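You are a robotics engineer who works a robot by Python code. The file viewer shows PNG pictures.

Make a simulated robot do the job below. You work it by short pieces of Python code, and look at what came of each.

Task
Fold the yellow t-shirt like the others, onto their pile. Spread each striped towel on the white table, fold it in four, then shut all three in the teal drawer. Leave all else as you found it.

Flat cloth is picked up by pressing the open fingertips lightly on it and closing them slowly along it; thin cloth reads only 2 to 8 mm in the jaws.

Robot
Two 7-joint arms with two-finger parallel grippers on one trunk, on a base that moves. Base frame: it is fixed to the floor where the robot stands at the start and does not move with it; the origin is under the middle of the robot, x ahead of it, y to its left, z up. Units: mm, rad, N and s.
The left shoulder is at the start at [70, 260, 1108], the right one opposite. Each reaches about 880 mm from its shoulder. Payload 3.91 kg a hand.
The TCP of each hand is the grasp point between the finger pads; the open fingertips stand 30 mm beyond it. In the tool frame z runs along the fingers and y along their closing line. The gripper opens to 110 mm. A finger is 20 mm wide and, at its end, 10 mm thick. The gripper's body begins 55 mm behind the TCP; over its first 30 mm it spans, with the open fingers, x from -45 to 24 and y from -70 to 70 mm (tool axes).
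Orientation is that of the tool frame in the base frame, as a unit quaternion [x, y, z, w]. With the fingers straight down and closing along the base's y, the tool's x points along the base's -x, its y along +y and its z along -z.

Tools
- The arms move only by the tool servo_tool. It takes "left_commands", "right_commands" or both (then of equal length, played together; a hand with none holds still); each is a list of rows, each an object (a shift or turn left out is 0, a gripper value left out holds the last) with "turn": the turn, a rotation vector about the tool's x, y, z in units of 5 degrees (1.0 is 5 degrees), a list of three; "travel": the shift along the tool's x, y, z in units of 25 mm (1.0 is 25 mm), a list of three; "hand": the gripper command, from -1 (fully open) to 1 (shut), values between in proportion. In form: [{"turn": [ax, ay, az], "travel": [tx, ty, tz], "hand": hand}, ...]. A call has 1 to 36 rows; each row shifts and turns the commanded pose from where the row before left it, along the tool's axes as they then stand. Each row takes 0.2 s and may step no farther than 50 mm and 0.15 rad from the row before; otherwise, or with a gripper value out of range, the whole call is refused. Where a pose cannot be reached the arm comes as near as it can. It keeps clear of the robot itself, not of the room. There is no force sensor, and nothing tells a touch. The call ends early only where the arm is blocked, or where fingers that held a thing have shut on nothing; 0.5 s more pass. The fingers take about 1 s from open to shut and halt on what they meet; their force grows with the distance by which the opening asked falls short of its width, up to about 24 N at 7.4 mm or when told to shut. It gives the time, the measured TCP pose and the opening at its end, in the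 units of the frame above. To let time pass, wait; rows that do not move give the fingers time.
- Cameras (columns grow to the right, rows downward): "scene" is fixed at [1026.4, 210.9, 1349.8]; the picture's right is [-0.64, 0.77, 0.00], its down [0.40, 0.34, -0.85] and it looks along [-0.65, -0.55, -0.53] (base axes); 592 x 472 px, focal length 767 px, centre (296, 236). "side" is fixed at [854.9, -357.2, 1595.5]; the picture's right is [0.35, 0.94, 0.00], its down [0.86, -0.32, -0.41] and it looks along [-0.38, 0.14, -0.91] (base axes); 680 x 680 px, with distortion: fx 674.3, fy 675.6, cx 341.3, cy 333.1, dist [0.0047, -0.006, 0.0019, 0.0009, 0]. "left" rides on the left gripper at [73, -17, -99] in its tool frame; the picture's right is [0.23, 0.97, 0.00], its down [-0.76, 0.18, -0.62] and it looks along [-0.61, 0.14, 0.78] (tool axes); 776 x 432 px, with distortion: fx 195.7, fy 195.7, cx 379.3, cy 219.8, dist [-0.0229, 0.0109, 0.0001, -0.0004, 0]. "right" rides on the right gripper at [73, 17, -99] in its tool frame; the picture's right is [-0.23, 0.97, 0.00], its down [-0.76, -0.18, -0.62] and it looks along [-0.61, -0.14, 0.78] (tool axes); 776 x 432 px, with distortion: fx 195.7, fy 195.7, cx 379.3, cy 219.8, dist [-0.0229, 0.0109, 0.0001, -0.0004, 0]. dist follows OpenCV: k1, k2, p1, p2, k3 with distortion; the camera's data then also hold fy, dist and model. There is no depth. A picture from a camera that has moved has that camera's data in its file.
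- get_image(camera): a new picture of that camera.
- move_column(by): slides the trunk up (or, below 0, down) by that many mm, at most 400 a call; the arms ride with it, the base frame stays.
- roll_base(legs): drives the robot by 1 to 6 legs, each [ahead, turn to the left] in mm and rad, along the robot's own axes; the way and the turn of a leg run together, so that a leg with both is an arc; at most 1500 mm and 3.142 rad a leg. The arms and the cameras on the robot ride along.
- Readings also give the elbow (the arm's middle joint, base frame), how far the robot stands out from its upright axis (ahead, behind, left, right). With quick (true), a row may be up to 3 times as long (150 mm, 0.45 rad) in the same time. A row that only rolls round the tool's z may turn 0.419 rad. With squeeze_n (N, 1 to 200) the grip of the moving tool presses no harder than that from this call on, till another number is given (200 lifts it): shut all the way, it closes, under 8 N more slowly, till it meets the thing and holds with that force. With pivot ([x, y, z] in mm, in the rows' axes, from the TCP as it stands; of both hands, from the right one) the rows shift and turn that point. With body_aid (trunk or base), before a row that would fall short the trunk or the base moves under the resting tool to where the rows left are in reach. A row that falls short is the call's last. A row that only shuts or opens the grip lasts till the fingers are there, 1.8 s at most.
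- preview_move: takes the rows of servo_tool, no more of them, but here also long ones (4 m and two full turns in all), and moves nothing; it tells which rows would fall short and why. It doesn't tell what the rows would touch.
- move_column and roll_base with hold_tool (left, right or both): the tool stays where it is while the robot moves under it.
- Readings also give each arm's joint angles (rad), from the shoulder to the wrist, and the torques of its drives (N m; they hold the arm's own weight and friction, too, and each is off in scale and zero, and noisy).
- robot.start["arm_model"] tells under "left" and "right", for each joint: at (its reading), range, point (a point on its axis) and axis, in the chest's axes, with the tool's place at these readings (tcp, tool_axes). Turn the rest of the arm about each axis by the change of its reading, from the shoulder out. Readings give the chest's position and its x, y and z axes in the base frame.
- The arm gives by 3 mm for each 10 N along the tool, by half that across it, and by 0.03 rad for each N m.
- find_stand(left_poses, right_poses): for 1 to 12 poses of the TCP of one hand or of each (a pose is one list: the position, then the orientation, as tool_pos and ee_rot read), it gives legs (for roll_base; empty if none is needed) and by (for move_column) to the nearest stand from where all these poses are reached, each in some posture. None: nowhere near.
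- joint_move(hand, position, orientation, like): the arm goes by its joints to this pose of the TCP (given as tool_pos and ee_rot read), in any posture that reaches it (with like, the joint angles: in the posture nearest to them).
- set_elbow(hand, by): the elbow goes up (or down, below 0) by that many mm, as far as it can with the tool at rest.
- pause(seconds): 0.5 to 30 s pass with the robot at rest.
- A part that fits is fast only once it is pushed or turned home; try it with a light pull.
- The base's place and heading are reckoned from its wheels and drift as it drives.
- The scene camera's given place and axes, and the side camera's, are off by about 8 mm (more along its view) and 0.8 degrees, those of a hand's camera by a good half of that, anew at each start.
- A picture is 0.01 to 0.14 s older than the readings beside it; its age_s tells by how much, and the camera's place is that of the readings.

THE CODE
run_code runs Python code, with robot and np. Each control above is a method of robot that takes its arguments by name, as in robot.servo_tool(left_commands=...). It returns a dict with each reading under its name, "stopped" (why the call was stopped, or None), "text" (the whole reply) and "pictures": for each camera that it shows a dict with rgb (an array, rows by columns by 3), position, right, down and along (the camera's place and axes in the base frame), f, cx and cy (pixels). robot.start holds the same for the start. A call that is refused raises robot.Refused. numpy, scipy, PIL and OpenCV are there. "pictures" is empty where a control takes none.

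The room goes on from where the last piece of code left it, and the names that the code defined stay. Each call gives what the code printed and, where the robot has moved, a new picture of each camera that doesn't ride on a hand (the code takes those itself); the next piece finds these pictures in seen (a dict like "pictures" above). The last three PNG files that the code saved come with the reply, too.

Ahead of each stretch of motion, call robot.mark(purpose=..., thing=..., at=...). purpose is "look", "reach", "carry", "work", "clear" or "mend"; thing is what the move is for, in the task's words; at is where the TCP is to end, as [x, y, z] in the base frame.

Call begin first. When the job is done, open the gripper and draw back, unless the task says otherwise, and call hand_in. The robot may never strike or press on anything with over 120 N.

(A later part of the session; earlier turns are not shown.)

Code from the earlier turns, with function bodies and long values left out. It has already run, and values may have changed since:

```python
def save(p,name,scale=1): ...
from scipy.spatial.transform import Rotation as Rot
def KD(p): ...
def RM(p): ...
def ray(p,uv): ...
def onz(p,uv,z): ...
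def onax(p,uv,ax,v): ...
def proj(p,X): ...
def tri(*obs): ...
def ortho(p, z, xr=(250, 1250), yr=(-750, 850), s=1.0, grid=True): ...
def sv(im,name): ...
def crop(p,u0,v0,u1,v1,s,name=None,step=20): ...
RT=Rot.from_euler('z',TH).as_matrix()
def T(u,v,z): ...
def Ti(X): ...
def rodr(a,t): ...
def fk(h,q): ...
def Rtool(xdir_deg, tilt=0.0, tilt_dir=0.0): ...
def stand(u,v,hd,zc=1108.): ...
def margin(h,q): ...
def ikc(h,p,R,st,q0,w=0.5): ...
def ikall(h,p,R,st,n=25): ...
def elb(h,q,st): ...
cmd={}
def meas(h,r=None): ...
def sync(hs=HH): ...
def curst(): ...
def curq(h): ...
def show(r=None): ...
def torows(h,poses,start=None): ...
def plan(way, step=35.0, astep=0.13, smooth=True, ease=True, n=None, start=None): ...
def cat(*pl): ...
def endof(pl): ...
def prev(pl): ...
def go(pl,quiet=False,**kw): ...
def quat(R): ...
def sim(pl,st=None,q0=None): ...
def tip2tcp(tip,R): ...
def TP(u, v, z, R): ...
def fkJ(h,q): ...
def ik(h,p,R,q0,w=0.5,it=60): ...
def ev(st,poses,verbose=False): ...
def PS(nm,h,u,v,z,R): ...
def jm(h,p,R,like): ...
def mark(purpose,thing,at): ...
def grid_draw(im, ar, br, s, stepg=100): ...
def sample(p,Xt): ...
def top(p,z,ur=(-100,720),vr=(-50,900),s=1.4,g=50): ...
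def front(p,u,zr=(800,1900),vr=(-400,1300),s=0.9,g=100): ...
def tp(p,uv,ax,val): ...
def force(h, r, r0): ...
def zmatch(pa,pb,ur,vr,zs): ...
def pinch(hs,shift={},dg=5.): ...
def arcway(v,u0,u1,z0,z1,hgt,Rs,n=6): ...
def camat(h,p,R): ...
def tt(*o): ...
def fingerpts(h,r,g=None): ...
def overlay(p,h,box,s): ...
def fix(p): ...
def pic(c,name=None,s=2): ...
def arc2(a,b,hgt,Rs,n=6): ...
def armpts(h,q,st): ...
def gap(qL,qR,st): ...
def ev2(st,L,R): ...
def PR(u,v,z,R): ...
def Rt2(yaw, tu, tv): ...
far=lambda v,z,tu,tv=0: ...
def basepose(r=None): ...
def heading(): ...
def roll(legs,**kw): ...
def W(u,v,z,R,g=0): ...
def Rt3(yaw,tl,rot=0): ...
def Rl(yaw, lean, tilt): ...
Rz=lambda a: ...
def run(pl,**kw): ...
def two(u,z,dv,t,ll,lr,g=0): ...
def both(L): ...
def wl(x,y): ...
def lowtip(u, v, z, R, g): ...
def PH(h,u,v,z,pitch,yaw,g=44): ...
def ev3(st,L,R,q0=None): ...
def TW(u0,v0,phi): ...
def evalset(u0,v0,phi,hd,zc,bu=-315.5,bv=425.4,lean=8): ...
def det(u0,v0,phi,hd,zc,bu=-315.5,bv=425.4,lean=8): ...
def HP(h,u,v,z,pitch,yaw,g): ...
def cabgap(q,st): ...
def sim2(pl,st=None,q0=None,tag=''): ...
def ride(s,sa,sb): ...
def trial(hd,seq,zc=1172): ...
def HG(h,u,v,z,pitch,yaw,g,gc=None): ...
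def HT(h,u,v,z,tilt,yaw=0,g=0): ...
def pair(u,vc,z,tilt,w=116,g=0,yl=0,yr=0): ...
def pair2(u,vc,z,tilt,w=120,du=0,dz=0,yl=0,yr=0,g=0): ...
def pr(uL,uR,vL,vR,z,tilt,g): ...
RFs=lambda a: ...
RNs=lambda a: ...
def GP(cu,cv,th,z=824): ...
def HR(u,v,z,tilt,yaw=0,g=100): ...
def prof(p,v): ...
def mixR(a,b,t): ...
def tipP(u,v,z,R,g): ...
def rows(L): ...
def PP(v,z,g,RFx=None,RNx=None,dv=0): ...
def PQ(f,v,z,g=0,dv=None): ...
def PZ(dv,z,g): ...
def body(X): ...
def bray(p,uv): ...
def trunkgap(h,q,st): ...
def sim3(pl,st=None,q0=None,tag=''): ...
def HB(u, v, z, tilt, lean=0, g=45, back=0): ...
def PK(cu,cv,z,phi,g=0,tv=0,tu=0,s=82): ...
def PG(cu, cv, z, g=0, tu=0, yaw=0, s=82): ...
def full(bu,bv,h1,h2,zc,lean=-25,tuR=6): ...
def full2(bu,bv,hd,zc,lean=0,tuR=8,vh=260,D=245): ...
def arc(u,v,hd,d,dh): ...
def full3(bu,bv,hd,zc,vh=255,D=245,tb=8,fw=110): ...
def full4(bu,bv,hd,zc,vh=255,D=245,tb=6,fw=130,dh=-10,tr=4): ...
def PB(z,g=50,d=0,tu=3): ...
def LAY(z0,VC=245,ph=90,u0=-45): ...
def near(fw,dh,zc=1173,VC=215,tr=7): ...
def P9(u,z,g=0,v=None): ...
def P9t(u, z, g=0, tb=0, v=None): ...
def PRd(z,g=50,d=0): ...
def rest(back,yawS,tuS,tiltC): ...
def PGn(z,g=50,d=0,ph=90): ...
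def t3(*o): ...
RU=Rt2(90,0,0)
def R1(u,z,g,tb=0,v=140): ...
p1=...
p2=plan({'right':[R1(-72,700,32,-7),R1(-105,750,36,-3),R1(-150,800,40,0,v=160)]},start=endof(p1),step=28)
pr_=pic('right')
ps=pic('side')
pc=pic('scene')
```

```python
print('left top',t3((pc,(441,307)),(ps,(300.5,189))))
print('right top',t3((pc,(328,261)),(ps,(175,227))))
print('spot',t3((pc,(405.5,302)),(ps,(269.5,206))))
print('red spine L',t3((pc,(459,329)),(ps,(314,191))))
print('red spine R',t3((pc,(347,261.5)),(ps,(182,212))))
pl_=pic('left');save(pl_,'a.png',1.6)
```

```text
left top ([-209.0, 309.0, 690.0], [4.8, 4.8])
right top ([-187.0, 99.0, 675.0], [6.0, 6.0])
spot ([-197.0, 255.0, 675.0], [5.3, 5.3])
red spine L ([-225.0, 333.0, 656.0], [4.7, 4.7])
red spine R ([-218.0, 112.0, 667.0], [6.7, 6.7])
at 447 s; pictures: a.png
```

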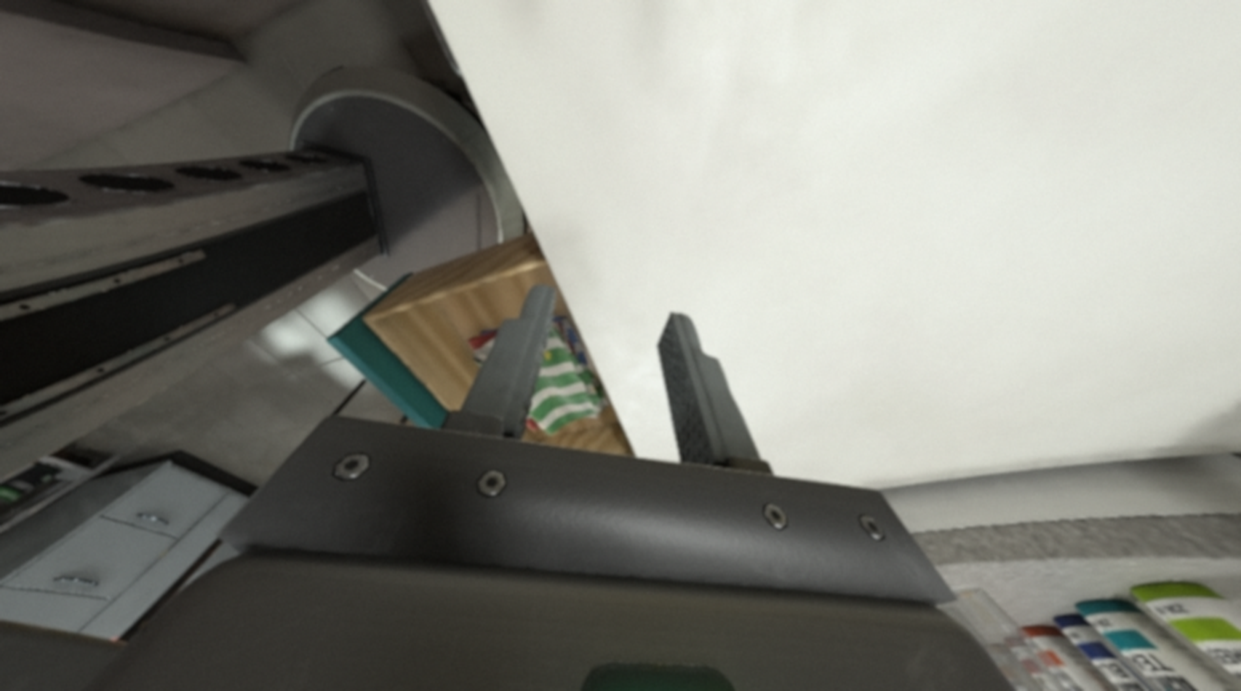

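```python
mark('reach','teal drawer front',TP(-280,246,765,Rt2(0,-10,0)))
a=plan({'right':[W(-215,195,835,Rt2(50,-6,0),30),W(-280,238,822,Rt2(8,-10,0),20),W(-288,246,790,Rt2(0,-10,0),20),W(-284,246,765,Rt2(0,-9,0),20)]},step=30)
q=sim3(a,tag='hop')
b0={'right':[W(-278,246,765,Rt2(0,-8,0),20),W(-271,246,765,Rt2(0,-7,0),20),W(-260,246,765,Rt2(0,-6,0),20)]}
b=plan({'right':[W(-150,246,765,Rt2(0,3,0),20),W(-45,246,765,Rt2(0,11,0),20)]},start=endof(b0),step=26,ease=False)
b1={'right':[W(-31,246,765,Rt2(0,12,0),20),W(-23,246,765,Rt2(0,12,0),20),W(-18,246,765,Rt2(0,12,0),20)]}
sim3(cat(b0,b,b1),None,q,'push')
print([(Ti(p+30*R[:,2])).round().tolist() for p,R,g in a['right']])
assert prev(cat(a,b0,b,b1))
assert go(a,quiet=True)
mark('work','teal drawer: push shut',TP(-10,246,765,Rt2(0,12,0)))
go(cat(b0,b,b1))
pr_=pic('right');pl_=pic('left');save(pr_,'a.png',1.6);save(pl_,'b.png',1.6)
```

```text
hop cab 193 gap 229 trunk 108 elbU -251 jump 0.17 | r e0 m0.15(j4) [1.63, 0.04, -2.18, 2.29, -1.05, -0.18, 0.03] elb[-207, 45, 1176]
push cab 193 gap 143 trunk 111 elbU -207 jump 0.08 | r e0 m0.23(j4) [1.62, -0.05, -2.1, 1.59, -0.94, -0.15, -0.47] elb[-191, 78, 1176]
[[-156.0, 163.0, 805.0], [-167.0, 168.0, 814.0], [-178.0, 174.0, 822.0], [-189.0, 180.0, 829.0], [-200.0, 186.0, 833.0], [-212.0, 193.0, 836.0], [-223.0, 199.0, 836.0], [-234.0, 206.0, 835.0], [-246.0, 214.0, 834.0], [-257.0, 221.0, 832.0], [-267.0, 228.0, 829.0], [-277.0, 235.0, 825.0], [-285.0, 243.0, 811.0], [-287.0, 246.0, 781.0], [-284.0, 246.0, 767.0]]
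preview 29 rows: every row is in reach
left T [ 49.4 470.  960.5] err [-0.6 -0.   0.5] rot 0.3 open 49.5 q [2.0, 0.62, -2.0, 2.13, -1.25, 0.2, 1.47] elb [  84.  694. 1293.] tq [16.41, -3.89, 7.09, -1.31, 0.0, -0.14, -0.1]
right T [-24.5 245.7 797. ] err [-0.2 -0.3  0.6] rot 0.4 open 20.9 q [1.56, -0.02, -1.99, 1.57, -1.05, -0.19, -0.53] elb [-197.   68. 1155.] tq [23.76, -0.6, 7.55, -1.24, 0.65, -0.94, 0.09]
t 453.5 base [-471.7  490.6] -30.3 chest z 1171.5
at 454 s; pictures: scene, side, a.png, b.png
```

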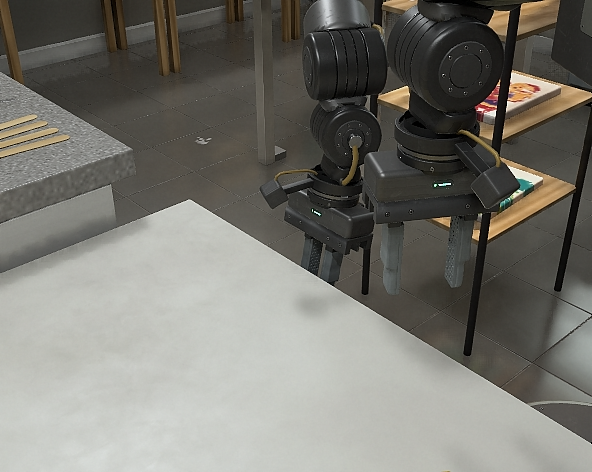

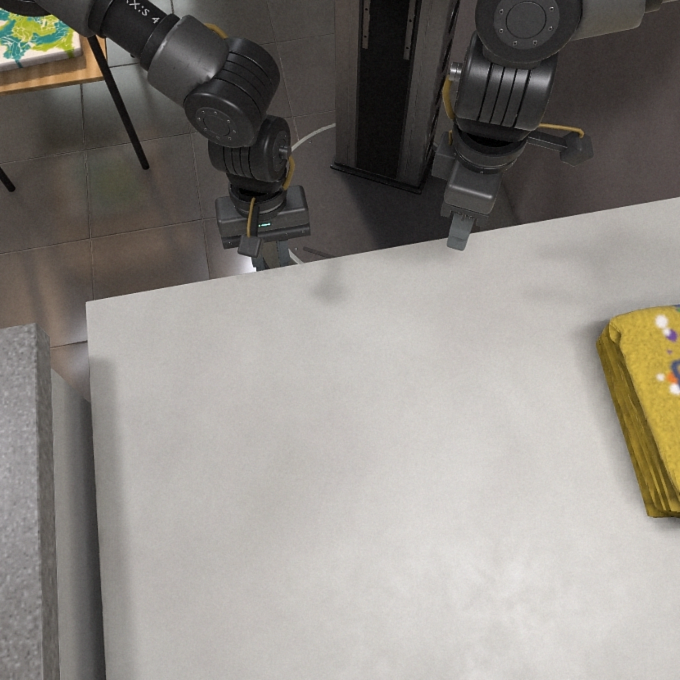

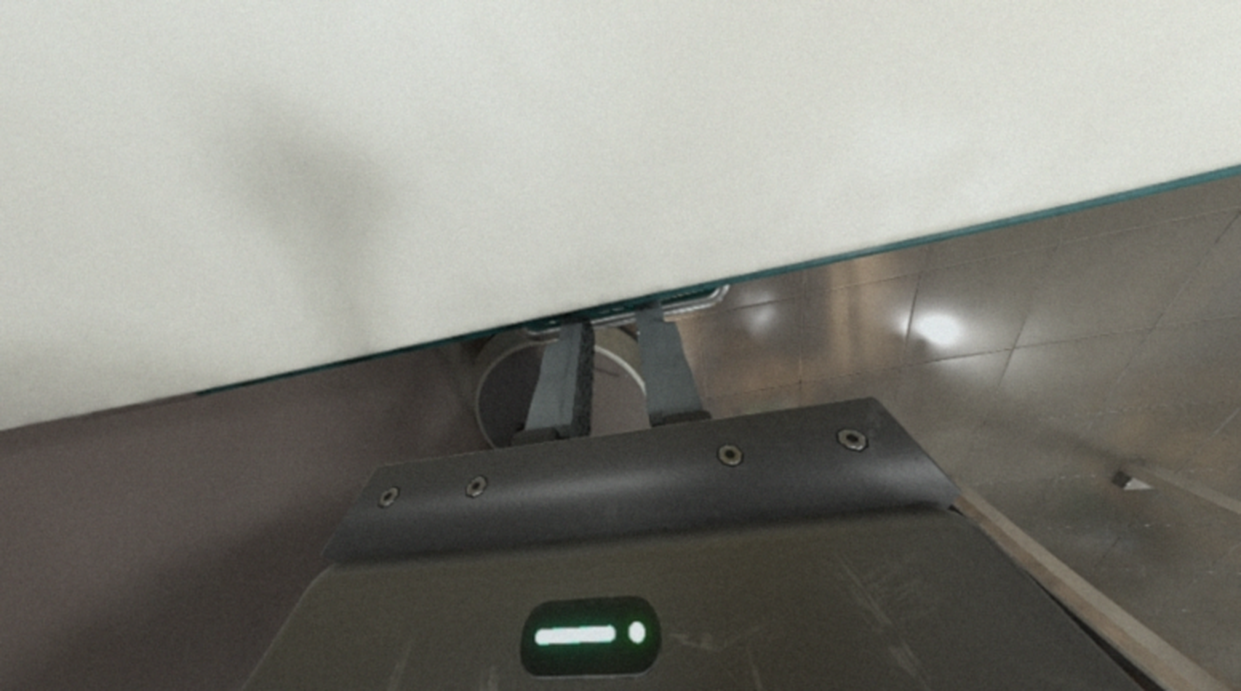

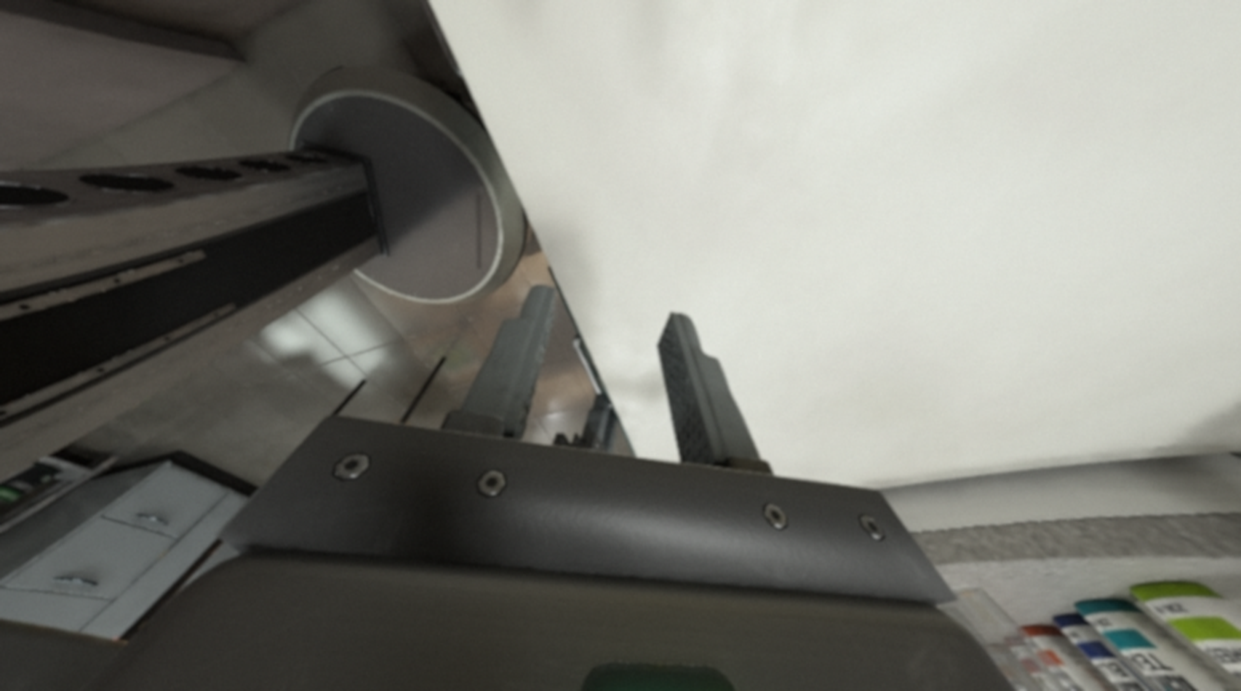

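```python
print(tp(pr_,(500,165),2,796).round(1),tp(pr_,(500,160.5),2,820).round(1))
go({'right':[W(-14,246,765,Rt2(0,12,0),20),W(-10.5,246,765,Rt2(0,12,0),20),W(-8,246,765,Rt2(0,12,0),20)]})
pr_=pic('right');crop(pr_,280,120,560,280,4,'a.png')
```

```text
[ -5.  176.6 796. ] [  4.4 188.5 820. ]
left T [ 49.3 469.9 960.5] err [-0.7 -0.1  0.5] rot 0.3 open 49.5 q [2.0, 0.62, -2.0, 2.13, -1.25, 0.2, 1.47] elb [  84.  694. 1293.] tq [17.17, -4.56, 7.1, -1.34, -0.12, -0.17, -0.13]
right T [-15. 246. 797.] err [-0.8 -0.   0.6] rot 0.4 open 20.7 q [1.56, -0.04, -1.99, 1.53, -1.04, -0.17, -0.55] elb [-194.   73. 1154.] tq [23.77, -0.98, 7.33, -1.36, 0.65, -0.85, 0.14]
t 454.4 base [-471.8  490.6] -30.3 chest z 1171.5
at 454 s; pictures: scene, side, a.png
```

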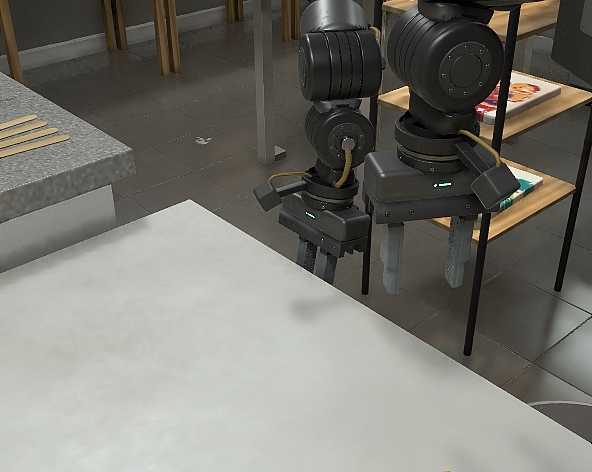

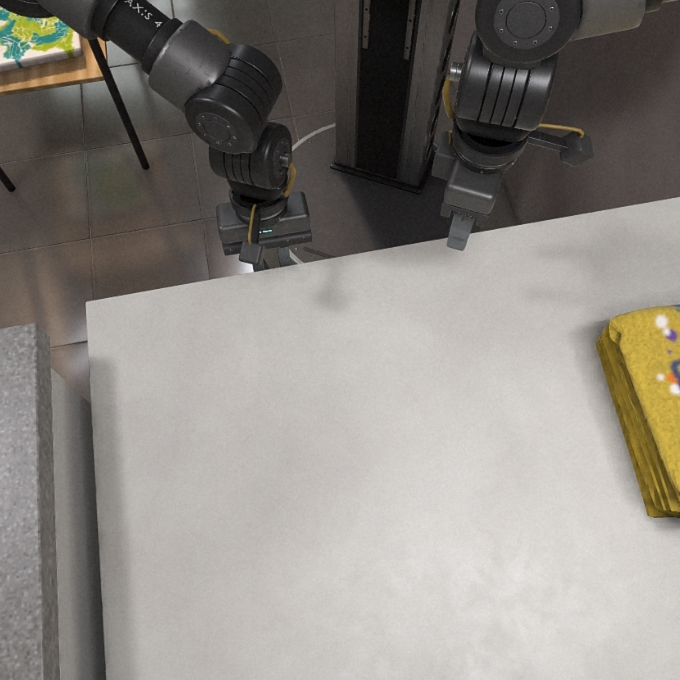

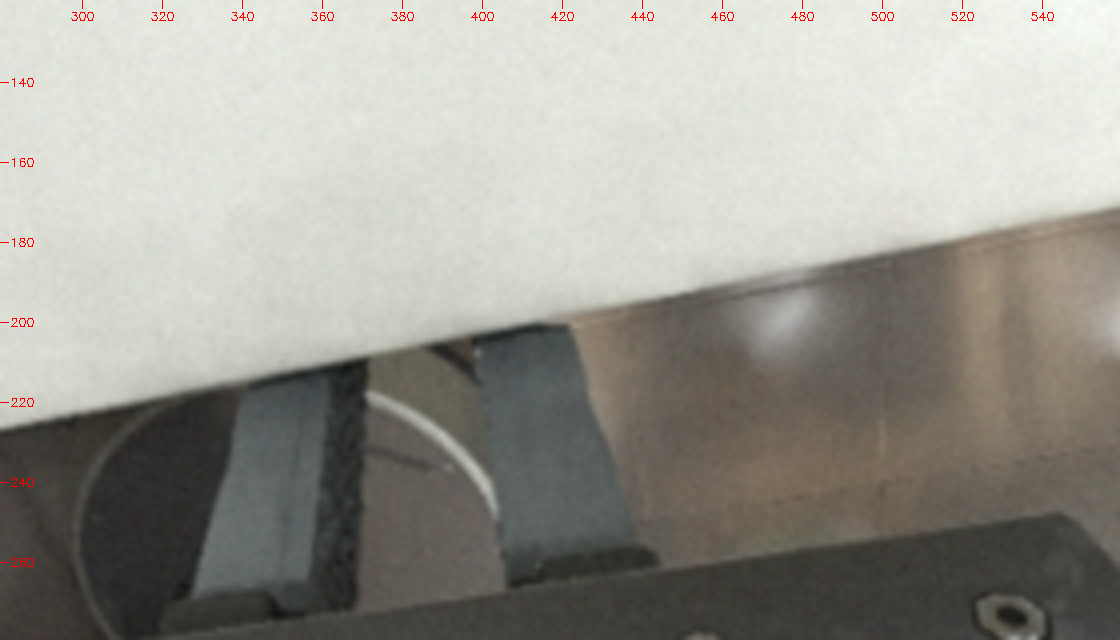

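```python
go({'right':[W(-6,246,765,Rt2(0,12,0),20),W(-4,246,765,Rt2(0,12,0),20)]})
```

```text
left T [ 48.5 469.8 961. ] err [-1.5 -0.2  1. ] rot 0.3 open 49.5 q [2.0, 0.62, -2.0, 2.13, -1.25, 0.2, 1.47] elb [  84.  694. 1293.] tq [16.87, -4.2, 7.01, -1.19, -0.05, -0.14, -0.08]
right T [-13.6 245.9 797. ] err [-3.3 -0.1  0.6] rot 0.5 open 20.9 q [1.56, -0.04, -1.99, 1.51, -1.05, -0.16, -0.56] elb [-194.   75. 1154.] tq [25.48, -1.14, 7.84, -2.71, 1.45, -1.75, 0.24]
t 455.1 base [-471.8  490.6] -30.3 chest z 1171.5
at 455 s; pictures: scene, side
```

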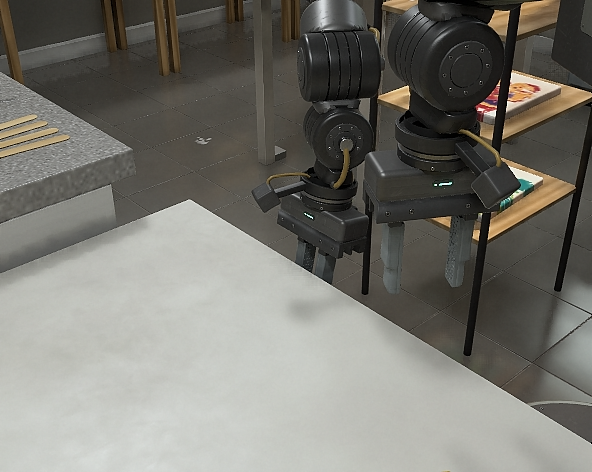

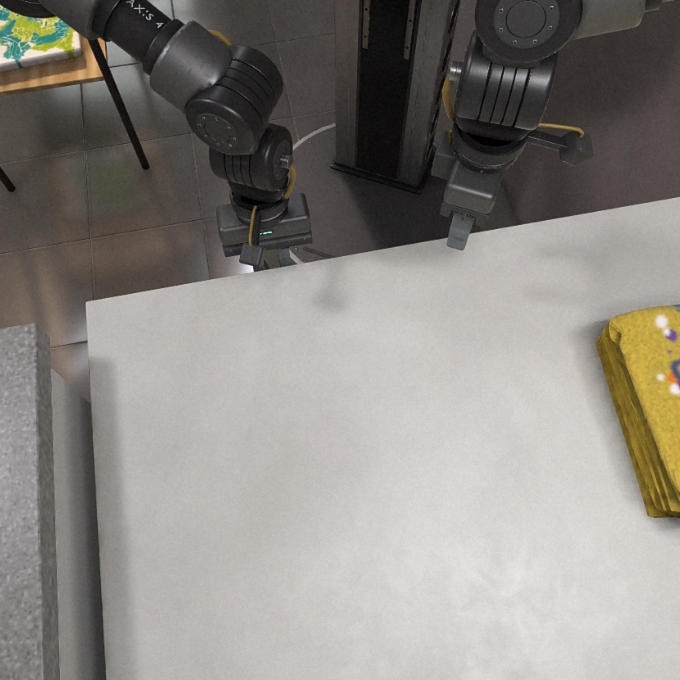

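```python
mark('clear','teal drawer',TP(-140,170,880,Rt2(-55,0,0)))
Lc=(cmd['left'][0],cmd['left'][1])
a=plan(both([((Lc[0],Lc[1],60),W(-40,246,775,Rt2(0,10,0),30)),((Lc[0]+RT@np.array([-8,0,8]),Lc[1],85),W(-100,215,825,Rt2(-28,4,0),70)),((Lc[0]+RT@np.array([-15,0,15]),Lc[1],110),W(-140,170,880,Rt2(-60,0,0),110))]),step=34)
sim3(a);run(a)
pr_=pic('right');pl_=pic('left');ps=pic('side')
save(pr_,'a.png',1.7);save(pl_,'b.png',1.4)
sv(front(pr_,1,(600,860),(0,700),1.8,25),'c.png')
```

```text
cab 197 gap 143 trunk 119 elbU -261 jump 0.17 | l e0 m0.33(j4) [2.14, 0.57, -2.17, 2.18, -1.08, 0.25, 1.54] elb[65, 686, 1338] | r e0 m0.38(j2) [1.92, 0.22, -2.06, 2.03, -1.06, 0.13, 0.7] elb[-261, -1, 1285]
preview 11 rows: every row is in reach
left T [ 34.6 470.2 975.2] err [-0.4  0.2  0.2] rot 0.2 open 109.9 q [2.02, 0.62, -1.97, 2.18, -1.25, 0.23, 1.53] elb [  81.  696. 1304.] tq [15.82, -4.63, 7.01, -1.61, 0.0, -0.21, -0.11]
right T [-140.2  169.4  910.2] err [-0.2 -0.6  0.2] rot 0.2 open 109.9 q [1.82, 0.26, -1.91, 2.02, -1.22, 0.1, 0.68] elb [-262.  -17. 1254.] tq [20.76, -0.15, 6.31, -1.08, -0.03, -0.2, 0.04]
t 458.0 base [-471.7  490.6] -30.3 chest z 1172.4
at 458 s; pictures: scene, side, a.png, b.png, c.png
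```

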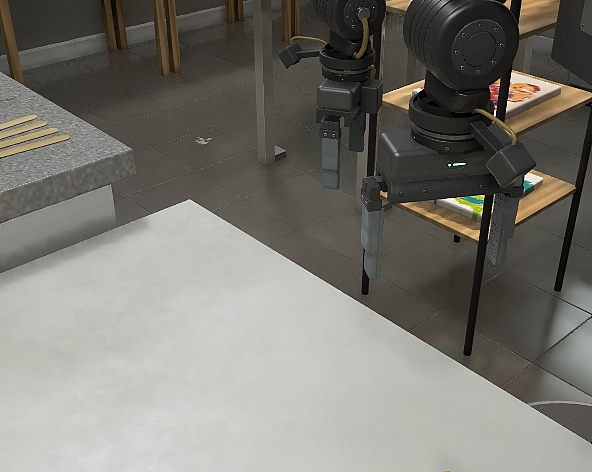

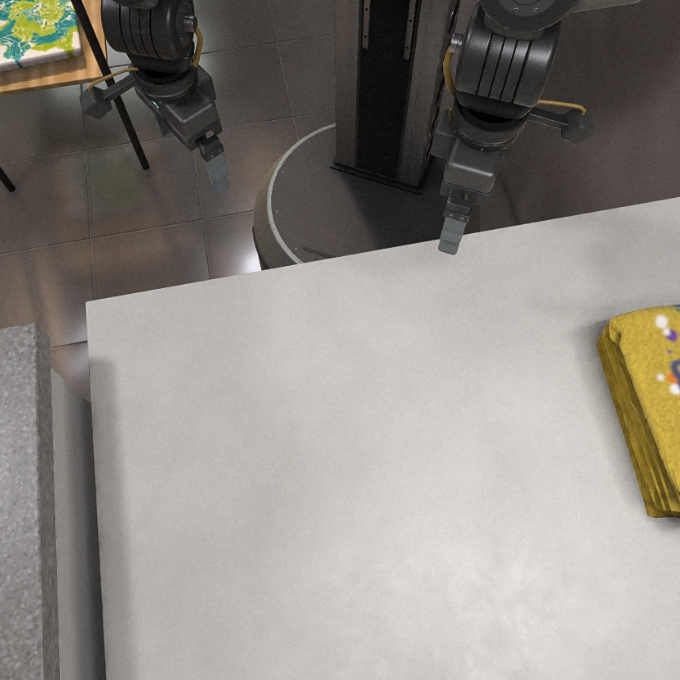

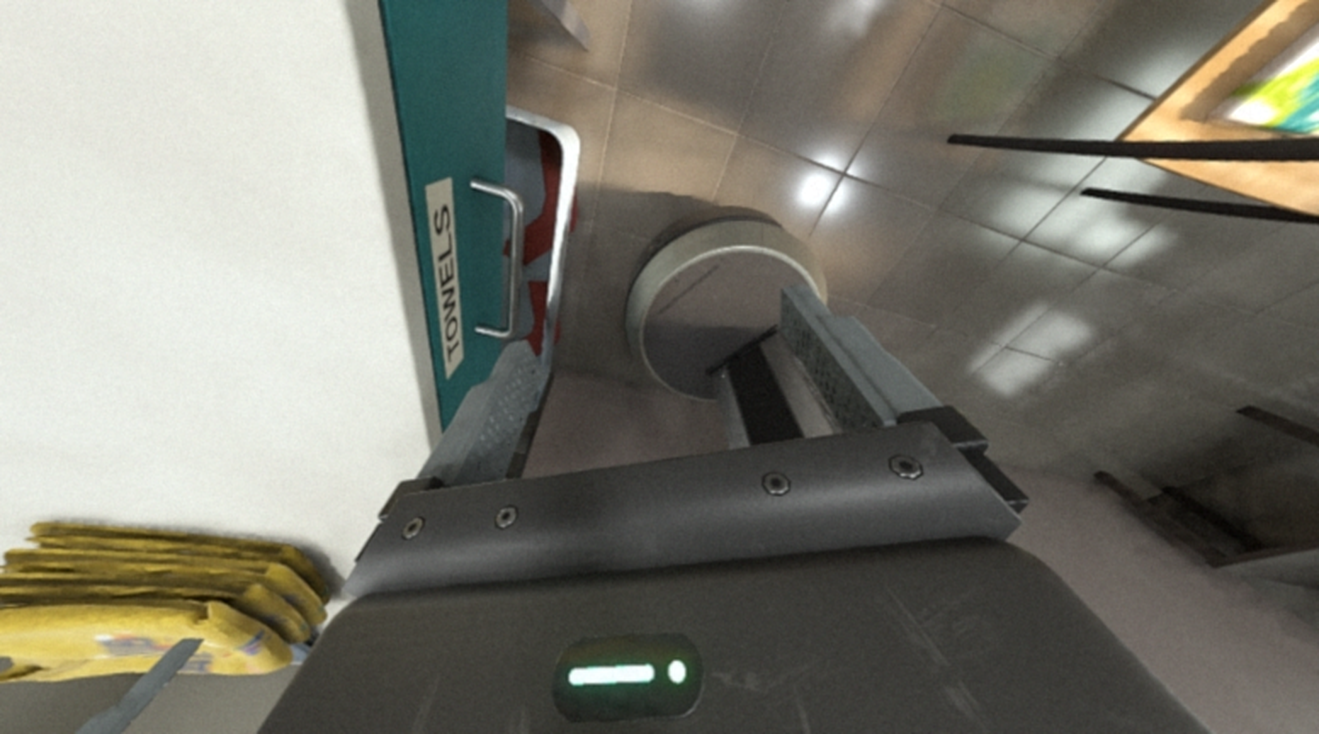

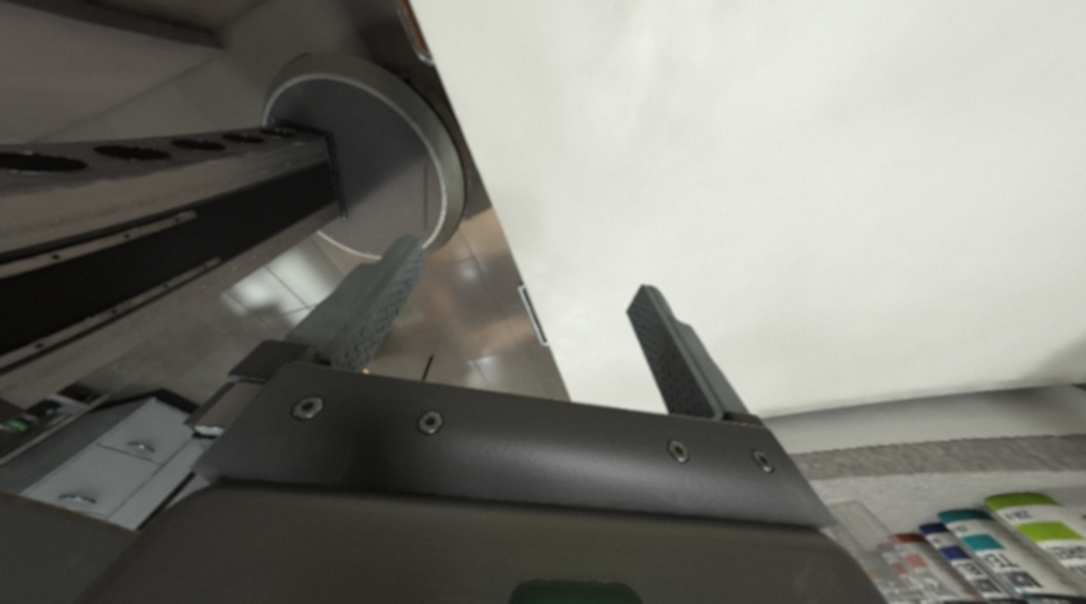

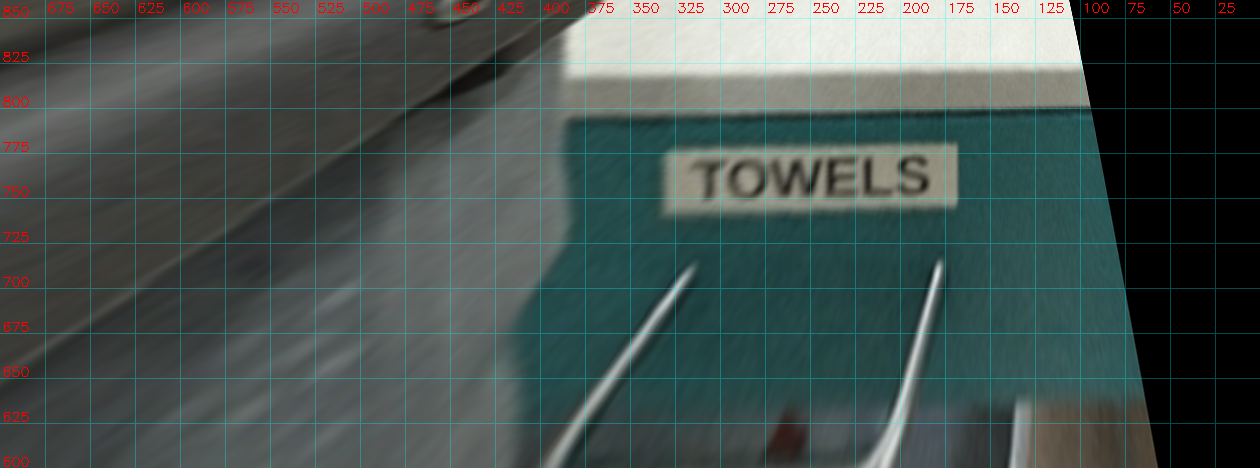

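Request:
hand_in()

```text
Handed in.
```

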